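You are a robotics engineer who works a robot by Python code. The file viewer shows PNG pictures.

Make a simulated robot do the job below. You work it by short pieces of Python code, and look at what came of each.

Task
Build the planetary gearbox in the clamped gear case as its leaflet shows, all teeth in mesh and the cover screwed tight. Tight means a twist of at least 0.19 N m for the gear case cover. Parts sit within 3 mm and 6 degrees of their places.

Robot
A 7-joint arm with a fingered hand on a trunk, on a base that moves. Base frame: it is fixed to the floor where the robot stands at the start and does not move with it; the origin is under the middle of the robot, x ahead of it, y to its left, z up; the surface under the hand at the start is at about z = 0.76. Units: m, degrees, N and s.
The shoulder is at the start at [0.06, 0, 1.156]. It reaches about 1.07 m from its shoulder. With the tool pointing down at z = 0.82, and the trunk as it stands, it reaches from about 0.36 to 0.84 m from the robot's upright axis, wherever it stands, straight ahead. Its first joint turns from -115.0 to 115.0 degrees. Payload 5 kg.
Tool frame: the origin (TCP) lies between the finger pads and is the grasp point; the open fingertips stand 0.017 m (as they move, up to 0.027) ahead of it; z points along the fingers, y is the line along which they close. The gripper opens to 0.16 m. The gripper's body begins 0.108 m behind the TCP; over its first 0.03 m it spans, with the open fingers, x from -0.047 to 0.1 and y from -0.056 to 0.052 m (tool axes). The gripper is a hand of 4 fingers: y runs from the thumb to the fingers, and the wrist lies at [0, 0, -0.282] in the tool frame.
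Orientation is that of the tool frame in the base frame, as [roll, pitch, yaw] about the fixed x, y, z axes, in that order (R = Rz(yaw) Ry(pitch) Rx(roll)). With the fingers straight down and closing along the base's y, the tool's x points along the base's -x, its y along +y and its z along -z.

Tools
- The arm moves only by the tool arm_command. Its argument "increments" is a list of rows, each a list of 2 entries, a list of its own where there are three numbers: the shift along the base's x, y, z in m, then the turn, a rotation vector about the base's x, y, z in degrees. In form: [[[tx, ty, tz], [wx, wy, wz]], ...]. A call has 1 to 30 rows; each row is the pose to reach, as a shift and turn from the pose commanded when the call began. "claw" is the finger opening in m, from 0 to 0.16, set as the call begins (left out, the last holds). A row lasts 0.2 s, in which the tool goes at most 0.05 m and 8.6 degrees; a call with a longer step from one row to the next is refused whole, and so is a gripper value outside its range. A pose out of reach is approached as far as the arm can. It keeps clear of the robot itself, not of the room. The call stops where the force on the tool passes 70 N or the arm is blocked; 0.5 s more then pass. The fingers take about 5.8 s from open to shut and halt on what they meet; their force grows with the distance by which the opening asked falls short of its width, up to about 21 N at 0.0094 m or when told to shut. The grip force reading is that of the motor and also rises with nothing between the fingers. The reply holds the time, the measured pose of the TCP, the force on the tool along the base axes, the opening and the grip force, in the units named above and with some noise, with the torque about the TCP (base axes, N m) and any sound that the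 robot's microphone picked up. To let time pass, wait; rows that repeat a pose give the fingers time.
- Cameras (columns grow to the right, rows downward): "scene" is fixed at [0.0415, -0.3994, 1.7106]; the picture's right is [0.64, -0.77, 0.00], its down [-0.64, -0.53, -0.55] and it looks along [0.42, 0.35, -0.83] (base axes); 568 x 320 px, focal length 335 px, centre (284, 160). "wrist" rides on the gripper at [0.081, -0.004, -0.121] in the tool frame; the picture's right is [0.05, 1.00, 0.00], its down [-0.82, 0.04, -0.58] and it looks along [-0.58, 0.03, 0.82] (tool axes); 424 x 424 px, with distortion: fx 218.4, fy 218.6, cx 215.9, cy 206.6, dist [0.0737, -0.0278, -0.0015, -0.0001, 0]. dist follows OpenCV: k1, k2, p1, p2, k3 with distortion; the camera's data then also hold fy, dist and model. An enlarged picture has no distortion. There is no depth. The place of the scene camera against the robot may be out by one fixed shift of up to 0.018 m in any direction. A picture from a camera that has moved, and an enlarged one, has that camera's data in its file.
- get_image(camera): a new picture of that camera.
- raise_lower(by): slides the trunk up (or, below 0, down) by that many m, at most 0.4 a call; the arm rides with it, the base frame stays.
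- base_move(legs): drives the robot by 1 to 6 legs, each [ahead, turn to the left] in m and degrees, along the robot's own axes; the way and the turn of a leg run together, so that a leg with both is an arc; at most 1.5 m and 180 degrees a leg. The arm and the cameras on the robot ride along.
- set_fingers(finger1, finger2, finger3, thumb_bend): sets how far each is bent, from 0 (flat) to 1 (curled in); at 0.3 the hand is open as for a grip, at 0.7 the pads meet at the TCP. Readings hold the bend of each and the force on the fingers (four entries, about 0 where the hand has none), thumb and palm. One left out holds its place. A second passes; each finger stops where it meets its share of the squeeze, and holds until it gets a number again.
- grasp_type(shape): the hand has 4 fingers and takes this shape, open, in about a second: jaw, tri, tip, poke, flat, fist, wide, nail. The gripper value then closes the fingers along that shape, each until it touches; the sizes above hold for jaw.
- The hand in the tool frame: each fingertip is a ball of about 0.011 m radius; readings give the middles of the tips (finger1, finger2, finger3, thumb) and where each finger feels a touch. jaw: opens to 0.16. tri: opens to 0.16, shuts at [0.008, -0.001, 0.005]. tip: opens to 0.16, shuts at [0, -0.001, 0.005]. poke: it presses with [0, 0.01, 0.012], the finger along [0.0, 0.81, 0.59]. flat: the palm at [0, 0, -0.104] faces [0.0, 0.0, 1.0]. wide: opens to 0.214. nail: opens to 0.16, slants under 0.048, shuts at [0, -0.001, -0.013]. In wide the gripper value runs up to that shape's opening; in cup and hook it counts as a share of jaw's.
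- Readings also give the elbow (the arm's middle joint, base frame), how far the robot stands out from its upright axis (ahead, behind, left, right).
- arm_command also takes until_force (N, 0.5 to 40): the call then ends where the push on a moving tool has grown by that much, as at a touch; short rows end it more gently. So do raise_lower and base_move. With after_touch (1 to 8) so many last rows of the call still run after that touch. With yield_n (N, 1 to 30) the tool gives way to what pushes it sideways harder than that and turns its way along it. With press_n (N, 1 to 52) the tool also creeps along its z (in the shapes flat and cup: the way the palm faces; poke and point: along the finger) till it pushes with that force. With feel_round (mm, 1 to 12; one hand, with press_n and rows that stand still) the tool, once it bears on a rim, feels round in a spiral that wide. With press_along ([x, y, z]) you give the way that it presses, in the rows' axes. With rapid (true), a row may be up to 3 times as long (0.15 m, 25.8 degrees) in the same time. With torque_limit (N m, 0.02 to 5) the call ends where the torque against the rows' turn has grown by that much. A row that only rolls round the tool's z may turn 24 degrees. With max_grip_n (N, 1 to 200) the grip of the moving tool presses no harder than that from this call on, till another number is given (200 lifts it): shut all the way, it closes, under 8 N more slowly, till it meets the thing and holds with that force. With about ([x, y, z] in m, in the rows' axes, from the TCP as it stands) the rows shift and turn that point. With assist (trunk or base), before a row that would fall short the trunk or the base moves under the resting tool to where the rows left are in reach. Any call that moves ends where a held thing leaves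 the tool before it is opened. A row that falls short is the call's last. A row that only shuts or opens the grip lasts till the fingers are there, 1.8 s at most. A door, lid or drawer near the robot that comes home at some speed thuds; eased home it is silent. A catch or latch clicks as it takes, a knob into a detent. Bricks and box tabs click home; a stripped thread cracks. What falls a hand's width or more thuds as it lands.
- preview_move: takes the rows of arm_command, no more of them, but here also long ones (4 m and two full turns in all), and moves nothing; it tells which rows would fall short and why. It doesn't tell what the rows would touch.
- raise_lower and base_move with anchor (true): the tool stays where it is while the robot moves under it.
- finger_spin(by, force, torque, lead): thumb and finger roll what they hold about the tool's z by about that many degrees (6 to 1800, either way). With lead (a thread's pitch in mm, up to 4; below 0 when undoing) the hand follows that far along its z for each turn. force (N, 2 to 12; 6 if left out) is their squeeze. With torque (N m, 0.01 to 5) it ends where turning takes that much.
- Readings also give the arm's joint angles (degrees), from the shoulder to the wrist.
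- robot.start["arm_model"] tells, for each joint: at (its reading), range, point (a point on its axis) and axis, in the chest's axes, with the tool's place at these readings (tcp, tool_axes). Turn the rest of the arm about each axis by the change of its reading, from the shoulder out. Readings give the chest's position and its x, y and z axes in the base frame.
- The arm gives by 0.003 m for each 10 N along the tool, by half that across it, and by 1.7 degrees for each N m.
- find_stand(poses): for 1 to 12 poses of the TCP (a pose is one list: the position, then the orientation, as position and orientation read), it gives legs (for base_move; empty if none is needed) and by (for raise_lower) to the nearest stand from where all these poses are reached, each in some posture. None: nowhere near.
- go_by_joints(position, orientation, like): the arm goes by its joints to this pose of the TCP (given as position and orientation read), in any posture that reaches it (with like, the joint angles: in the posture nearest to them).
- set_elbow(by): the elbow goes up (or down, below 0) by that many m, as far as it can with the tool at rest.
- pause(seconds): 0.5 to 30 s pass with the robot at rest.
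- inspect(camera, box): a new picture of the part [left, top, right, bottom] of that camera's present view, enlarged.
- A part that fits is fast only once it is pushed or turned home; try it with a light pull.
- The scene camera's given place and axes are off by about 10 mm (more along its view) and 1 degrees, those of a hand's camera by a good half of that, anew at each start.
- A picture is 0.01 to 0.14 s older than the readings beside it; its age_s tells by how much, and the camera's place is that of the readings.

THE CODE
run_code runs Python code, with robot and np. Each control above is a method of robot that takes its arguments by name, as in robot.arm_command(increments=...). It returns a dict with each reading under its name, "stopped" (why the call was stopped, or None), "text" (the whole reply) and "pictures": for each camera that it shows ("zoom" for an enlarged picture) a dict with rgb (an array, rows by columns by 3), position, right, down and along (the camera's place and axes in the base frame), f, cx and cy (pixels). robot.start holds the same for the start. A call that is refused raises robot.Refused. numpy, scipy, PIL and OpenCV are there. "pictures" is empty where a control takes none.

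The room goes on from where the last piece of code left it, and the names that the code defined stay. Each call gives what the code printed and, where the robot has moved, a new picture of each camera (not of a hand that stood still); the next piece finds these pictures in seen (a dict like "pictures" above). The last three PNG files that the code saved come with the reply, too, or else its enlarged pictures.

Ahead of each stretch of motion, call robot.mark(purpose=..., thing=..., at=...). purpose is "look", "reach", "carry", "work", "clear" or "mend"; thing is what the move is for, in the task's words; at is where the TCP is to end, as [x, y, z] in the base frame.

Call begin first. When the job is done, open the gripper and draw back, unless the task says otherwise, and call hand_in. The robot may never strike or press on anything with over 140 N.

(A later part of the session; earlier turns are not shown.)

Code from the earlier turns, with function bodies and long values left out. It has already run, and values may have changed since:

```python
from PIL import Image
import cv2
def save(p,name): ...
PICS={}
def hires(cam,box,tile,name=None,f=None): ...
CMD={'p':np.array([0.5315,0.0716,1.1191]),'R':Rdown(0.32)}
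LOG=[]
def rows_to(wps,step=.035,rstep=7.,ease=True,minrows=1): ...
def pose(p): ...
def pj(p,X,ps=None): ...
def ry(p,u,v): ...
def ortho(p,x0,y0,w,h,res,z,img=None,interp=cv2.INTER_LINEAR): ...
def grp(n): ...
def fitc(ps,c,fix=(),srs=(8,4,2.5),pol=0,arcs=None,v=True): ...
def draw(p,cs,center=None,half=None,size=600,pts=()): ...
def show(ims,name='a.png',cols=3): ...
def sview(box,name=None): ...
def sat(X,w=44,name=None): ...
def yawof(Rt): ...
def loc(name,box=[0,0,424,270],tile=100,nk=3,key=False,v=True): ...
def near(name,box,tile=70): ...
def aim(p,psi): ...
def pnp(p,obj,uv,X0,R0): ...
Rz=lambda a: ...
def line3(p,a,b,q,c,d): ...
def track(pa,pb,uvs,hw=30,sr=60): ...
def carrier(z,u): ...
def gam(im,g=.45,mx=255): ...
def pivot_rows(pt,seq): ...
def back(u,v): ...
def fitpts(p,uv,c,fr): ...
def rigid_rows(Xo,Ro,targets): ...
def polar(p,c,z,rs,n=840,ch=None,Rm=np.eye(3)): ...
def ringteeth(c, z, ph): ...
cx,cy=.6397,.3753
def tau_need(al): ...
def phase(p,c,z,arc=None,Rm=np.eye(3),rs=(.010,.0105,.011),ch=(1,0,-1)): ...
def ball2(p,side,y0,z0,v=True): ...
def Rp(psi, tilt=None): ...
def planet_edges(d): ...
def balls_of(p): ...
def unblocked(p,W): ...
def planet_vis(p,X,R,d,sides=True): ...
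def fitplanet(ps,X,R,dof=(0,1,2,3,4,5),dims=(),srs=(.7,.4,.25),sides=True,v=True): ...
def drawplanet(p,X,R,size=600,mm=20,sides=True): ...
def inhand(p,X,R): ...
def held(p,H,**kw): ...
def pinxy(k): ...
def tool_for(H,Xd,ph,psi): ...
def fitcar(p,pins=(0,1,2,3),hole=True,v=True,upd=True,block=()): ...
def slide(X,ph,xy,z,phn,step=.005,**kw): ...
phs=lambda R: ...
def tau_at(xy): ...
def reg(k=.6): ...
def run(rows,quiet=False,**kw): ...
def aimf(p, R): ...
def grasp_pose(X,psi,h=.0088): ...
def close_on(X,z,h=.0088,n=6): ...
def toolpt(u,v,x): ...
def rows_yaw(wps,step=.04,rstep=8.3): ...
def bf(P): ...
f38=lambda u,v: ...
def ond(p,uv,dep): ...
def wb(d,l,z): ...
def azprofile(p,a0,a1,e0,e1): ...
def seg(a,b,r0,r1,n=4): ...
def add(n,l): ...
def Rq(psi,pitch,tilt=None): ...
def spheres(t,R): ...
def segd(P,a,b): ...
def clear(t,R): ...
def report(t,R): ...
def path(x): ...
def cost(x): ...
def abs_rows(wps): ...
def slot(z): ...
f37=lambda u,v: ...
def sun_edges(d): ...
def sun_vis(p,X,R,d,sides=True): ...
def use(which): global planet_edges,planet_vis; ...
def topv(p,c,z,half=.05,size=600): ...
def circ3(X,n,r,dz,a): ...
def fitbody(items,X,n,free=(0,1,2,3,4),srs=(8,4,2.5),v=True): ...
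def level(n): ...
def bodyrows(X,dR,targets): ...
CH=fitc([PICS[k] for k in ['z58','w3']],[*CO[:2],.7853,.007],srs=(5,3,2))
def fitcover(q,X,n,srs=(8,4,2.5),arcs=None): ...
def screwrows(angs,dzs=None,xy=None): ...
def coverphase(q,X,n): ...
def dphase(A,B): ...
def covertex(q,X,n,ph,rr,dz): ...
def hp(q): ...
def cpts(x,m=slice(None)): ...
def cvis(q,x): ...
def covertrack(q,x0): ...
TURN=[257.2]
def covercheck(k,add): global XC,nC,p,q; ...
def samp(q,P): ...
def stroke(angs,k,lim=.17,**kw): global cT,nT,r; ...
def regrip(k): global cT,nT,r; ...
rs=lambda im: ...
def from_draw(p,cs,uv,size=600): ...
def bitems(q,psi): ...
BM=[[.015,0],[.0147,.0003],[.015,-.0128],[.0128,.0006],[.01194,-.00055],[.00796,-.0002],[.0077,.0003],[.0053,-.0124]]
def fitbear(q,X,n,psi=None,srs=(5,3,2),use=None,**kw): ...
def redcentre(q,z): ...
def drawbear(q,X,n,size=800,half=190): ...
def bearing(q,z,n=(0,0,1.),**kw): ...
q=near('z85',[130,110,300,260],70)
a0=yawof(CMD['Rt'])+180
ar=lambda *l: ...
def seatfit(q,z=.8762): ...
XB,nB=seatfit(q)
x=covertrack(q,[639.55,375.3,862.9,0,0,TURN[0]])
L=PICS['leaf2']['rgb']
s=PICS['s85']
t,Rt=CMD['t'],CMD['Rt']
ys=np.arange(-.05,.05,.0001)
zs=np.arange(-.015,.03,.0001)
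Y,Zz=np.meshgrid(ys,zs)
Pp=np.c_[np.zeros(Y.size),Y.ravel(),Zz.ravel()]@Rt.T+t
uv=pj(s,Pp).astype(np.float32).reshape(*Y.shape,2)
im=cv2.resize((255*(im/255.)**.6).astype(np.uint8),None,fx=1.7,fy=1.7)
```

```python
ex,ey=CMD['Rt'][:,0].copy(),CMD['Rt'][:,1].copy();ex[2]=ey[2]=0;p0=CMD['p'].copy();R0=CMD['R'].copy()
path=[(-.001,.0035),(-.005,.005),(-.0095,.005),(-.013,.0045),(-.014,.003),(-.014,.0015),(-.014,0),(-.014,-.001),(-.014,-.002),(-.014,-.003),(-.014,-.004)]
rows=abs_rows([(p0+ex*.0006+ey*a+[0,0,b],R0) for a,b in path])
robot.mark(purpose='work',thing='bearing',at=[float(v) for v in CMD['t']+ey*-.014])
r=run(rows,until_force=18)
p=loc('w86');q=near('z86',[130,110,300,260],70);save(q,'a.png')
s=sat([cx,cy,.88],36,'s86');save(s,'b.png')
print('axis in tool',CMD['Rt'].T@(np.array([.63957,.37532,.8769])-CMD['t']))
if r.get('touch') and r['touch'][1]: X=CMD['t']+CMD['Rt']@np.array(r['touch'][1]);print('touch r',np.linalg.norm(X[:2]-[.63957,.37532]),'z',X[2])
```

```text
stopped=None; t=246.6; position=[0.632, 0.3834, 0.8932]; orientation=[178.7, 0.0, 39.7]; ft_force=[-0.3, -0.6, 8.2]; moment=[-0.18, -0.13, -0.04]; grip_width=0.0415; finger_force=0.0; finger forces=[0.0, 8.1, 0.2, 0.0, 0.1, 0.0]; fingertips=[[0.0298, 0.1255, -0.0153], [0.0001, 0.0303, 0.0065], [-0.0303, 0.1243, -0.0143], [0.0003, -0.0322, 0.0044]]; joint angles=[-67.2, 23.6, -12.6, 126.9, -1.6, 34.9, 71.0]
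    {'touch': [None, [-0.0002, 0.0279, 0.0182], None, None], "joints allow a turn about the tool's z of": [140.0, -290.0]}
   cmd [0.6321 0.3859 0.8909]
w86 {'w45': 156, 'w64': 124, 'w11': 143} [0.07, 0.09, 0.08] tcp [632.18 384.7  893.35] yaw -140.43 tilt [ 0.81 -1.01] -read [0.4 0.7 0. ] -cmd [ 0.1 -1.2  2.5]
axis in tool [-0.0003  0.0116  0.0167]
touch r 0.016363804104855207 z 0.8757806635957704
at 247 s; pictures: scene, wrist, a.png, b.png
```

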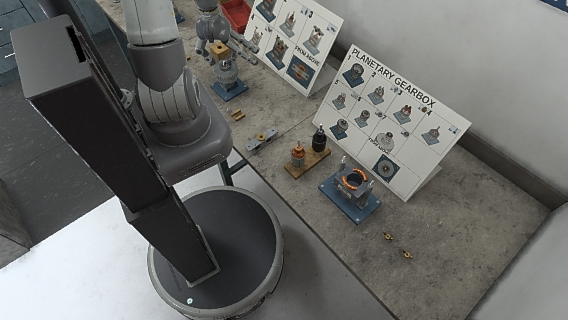

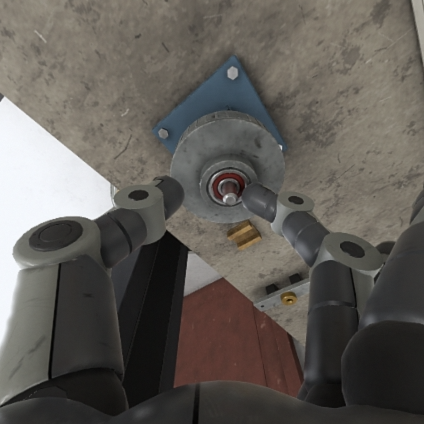

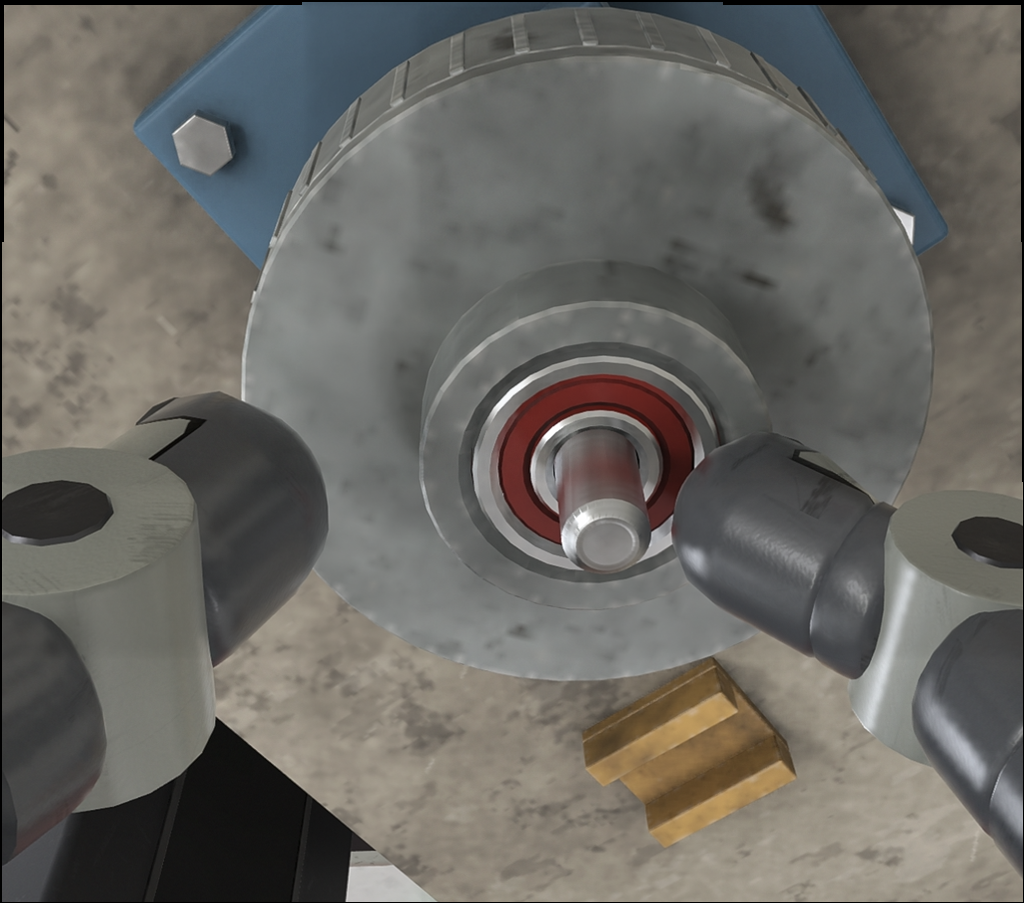

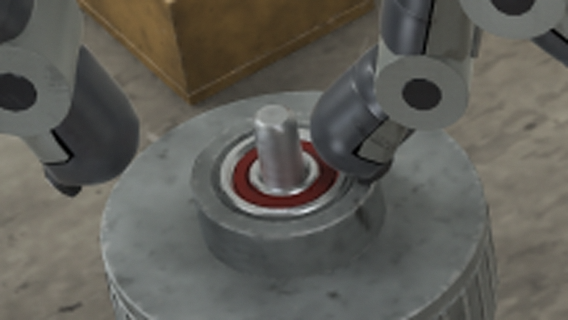

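```python
p1=CMD['p'].copy()
path=[(0,.0035),(-.002,.0055),(-.004,.005),(-.004,.003),(-.004,.001),(-.004,-.0005),(-.004,-.002)]
rows=abs_rows([(p1+ey*a+[0,0,b],R0) for a,b in path])
robot.mark(purpose='mend',thing='bearing',at=[float(v) for v in CMD['t']+ey*-.004])
r=run(rows,until_force=20)
p=loc('w87');q=near('z87',[150,120,300,250],70);save(q,'a.png')
s=sat([cx,cy,.88],36,'s87');save(s,'b.png')
print('axis in tool',CMD['Rt'].T@(np.array([.63957,.37532,.8769])-CMD['t']))
if r.get('touch') and r['touch'][1]: X=CMD['t']+CMD['Rt']@np.array(r['touch'][1]);print('touch r',np.linalg.norm(X[:2]-[.63957,.37532]),'z',X[2])
XB,nB=seatfit(q)
```

```text
stopped=None; t=248.4; position=[0.63, 0.3876, 0.8918]; orientation=[178.5, -0.2, 39.7]; ft_force=[1.0, -0.9, 11.4]; moment=[-0.26, -0.25, -0.01]; grip_width=0.0429; finger_force=0.1; finger forces=[0.1, 13.2, 0.0, 0.1, 0.0, 0.0]; fingertips=[[0.0298, 0.1255, -0.0153], [0.0001, 0.0302, 0.0047], [-0.0303, 0.1243, -0.0143], [0.0003, -0.0322, 0.0044]]; joint angles=[-67.9, 23.7, -12.6, 127.1, -1.6, 34.4, 71.9]
    {'touch': [None, [-0.0002, 0.0315, 0.0174], None, None], "joints allow a turn about the tool's z of": [140.0, -290.0]}
   cmd [0.6296 0.3889 0.8889]
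w87 {'w64': 128, 'w45': 164, 'w11': 138} [0.09, 0.07, 0.07] tcp [629.61 387.81 892.1 ] yaw -140.42 tilt [ 1.02 -1.  ] -read [-0.2 -0.2  0.8] -cmd [ 0.1 -1.1  3.3]
axis in tool [-0.0003  0.0156  0.0156]
touch r 0.015952326557204678 z 0.8754872371929059
body [639.46 375.69 876.74  -0.76   0.25] n 263 med 0.18
bearing bottom 0.8633378283913987 top 0.8773378283913987
at 248 s; pictures: scene, wrist, a.png, b.png
```

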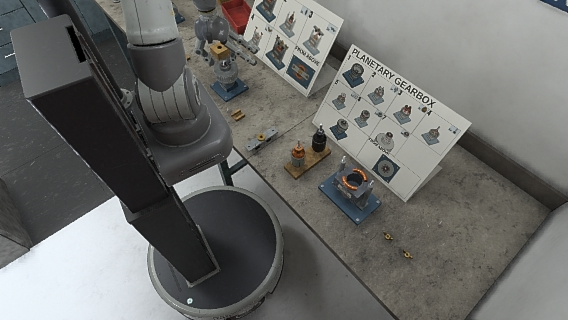

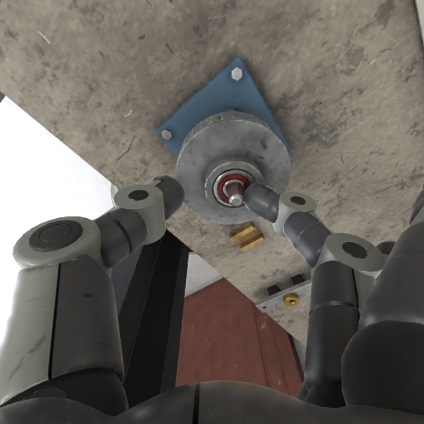

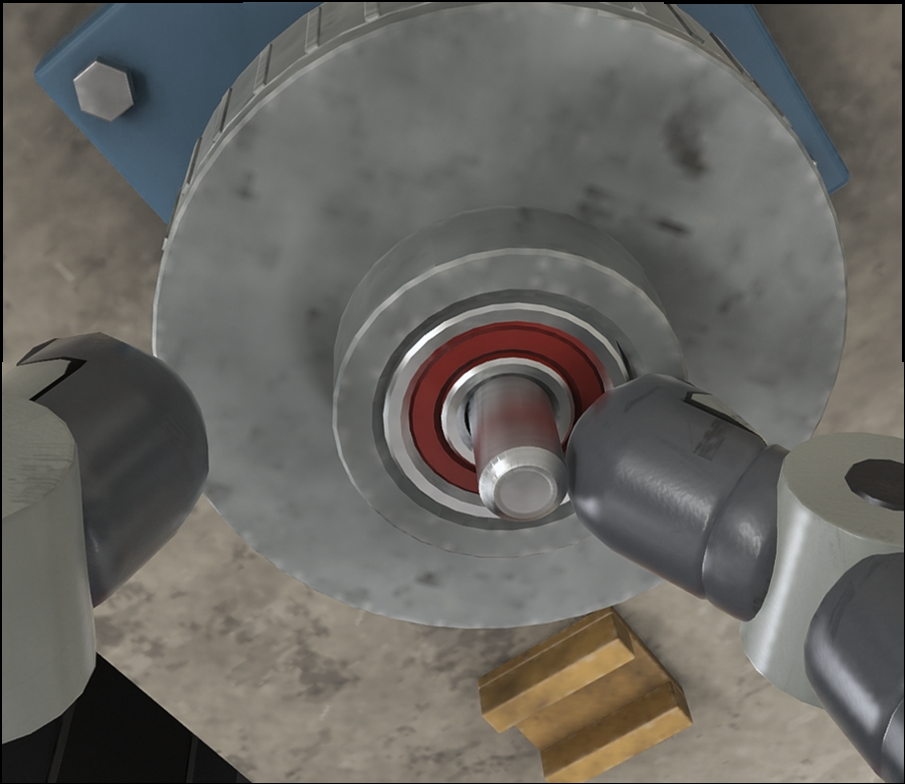

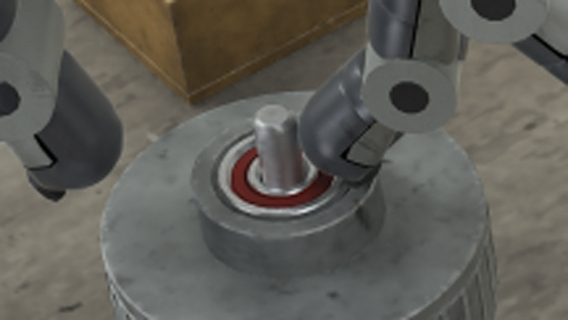

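```python
p2=CMD['p'].copy()
wps=[(p2+ey*.001+[0,0,.007],R0),(p2+ey*.008+[0,0,.03],R0),(np.array([.63,.37,1.02]),R0)]
rows=rows_to(wps,step=.024);pv=robot.preview_move(increments=rows)['text'];print(pv)
robot.mark(purpose='clear',thing='bearing',at=[.63,.37,1.02])
r=run(rows,claw=.09)
p=loc('w88');q=near('z88',[175,100,255,180],71)
s=sat([cx,cy,.86],44,'s88')
XB,nB=seatfit(q)
cs=fitc([q,s],[.63957,.37532,.8758,.01195],fix=(3,),srs=(3,2),arcs=[ar((80,145),(215,280)),[[-40,10],[100,150]]])
ST=fitc([q,s],[cx,cy,.8928,.0035],fix=(3,),srs=(3,2))
x=covertrack(q,[639.55,375.3,862.9,0,0,TURN[0]])
show([draw(q,[[cx,cy,.863,.0445],cs,ST],size=750),draw(s,[[cx,cy,.863,.0445],cs,ST],size=750)],'a.png')
s9=hires('scene',[90,0,480,310],95,'s89');s9['C'],s9['Rw']=pose(PICS['s0'])
A=ortho(PICS['s0'],.35,-.62,1500,700,.001,.76)[::-1,::-1];B=ortho(s9,.35,-.62,1500,700,.001,.76)[::-1,::-1]
Image.fromarray(np.vstack([A,B])).save('b.png')
print([ (L[1]['t'],k,v) for L in LOG for k,v in L[1].items() if 'sound' in k or 'heard' in k], max(np.linalg.norm(L[1]['ft_force']) for L in LOG))
```

```text
every row is in reach
fingertips at the last pose, as now bent (base frame): [[0.733, 0.292, 1.037], [0.65, 0.345, 1.016], [0.686, 0.254, 1.036], [0.61, 0.393, 1.015]]
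stopped=None; t=250.4; position=[0.63, 0.3689, 1.0201]; orientation=[179.0, 0.0, 39.6]; ft_force=[-0.4, -0.1, -0.6]; moment=[0.0, 0.03, -0.02]; grip_width=0.09; finger_force=0.1; finger forces=[0.0, 0.0, 0.0, 0.0, 0.0, 0.0]; fingertips=[[0.0298, 0.1255, -0.0153], [-0.0006, 0.0557, 0.0061], [-0.0303, 0.1243, -0.0143], [0.0004, -0.0565, 0.0043]]; joint angles=[-68.1, 7.5, -14.8, 124.5, -13.6, 56.1, 68.2]
    {"joints allow a turn about the tool's z of": [120.0, -240.0]}
   cmd [0.63 0.37 1.02]
w88 {'w57': 162, 'w13': 155, 'w11': 210} [0.07, 0.07, 0.07] tcp [ 629.59  369.18 1019.65] yaw -140.40 tilt [ 0.6  -0.66] -read [-0.3  0.2 -0.4] -cmd [-0.4 -0.8 -0.4]
body [639.44 375.62 876.74  -1.37  -0.87] n 302 med 0.16
bearing bottom 0.863343721914785 top 0.877343721914785
circle [639.36 375.52 875.76  11.95] n 78 med 0.1
circle [639.52 375.24 893.12   3.5 ] n 232 med 0.62
track [ 639.56  375.33  862.95    0.     -0.07 1073.62] ncc 0.55
[] 11.479111463872107
at 250 s; pictures: scene, wrist, a.png, b.png
```

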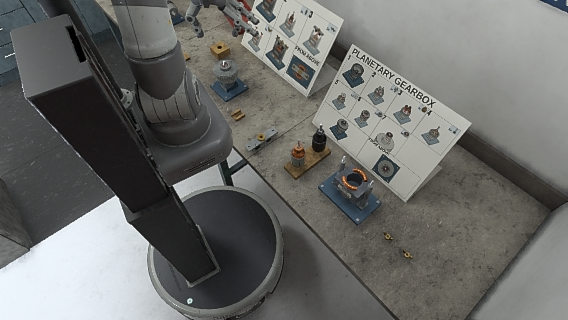

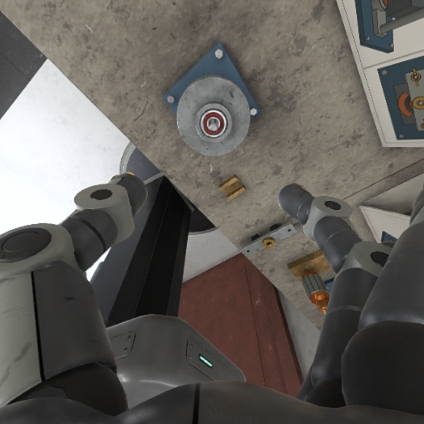

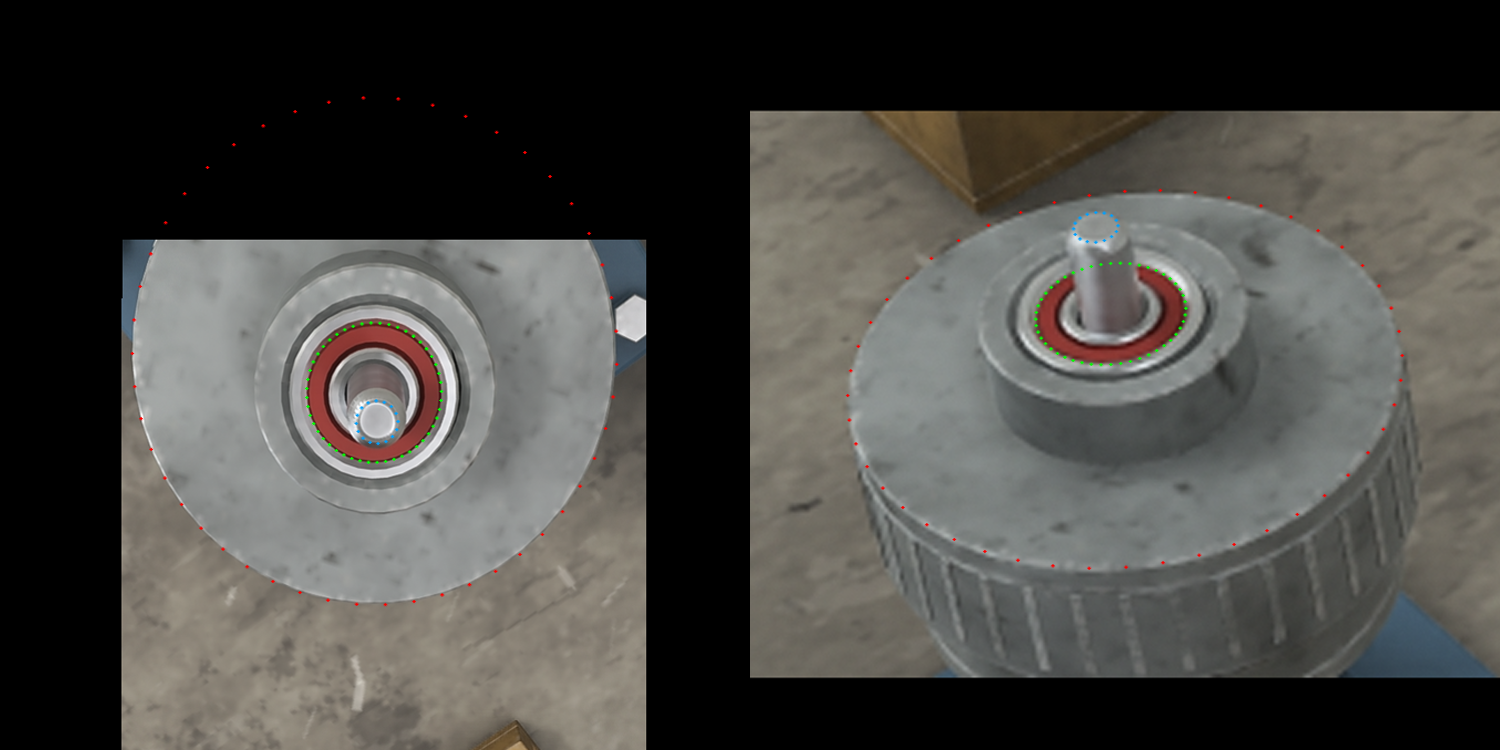

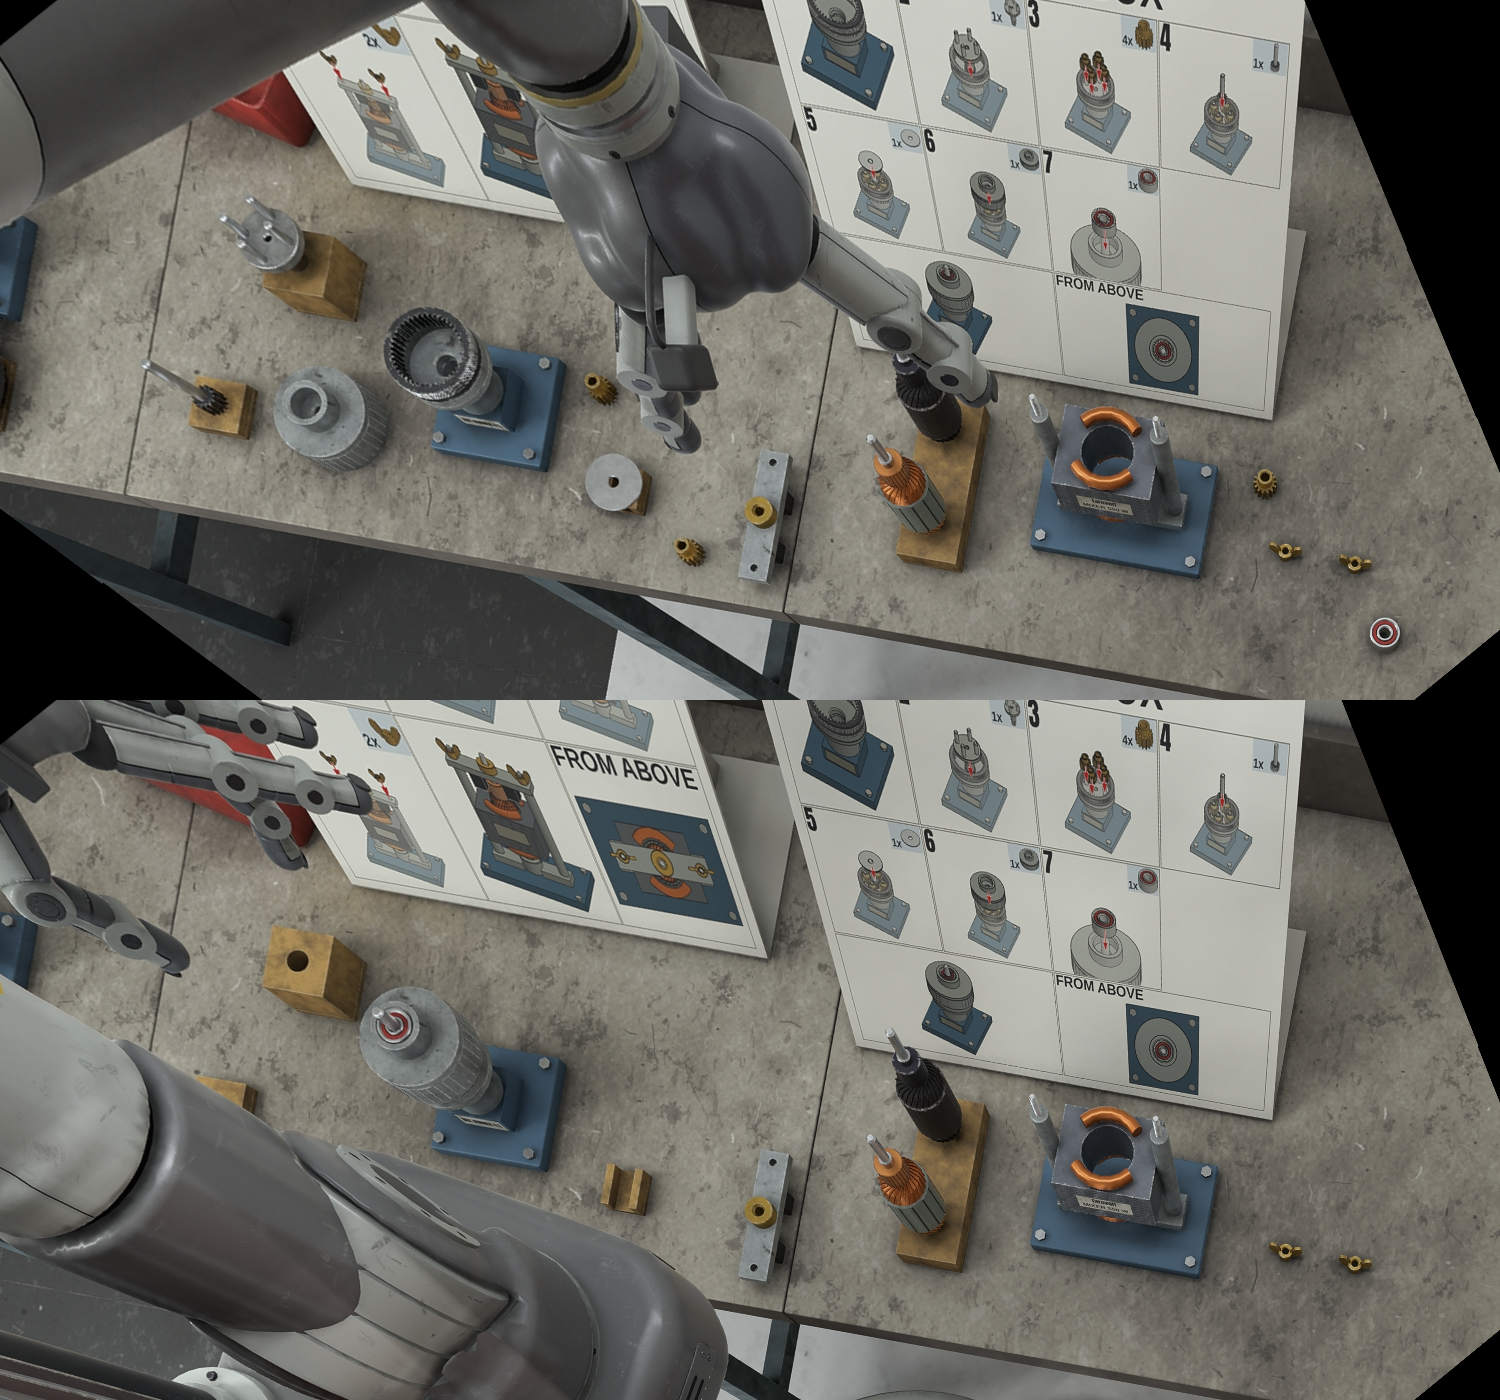

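Request:
hand_in()

```text
Handed in.
```

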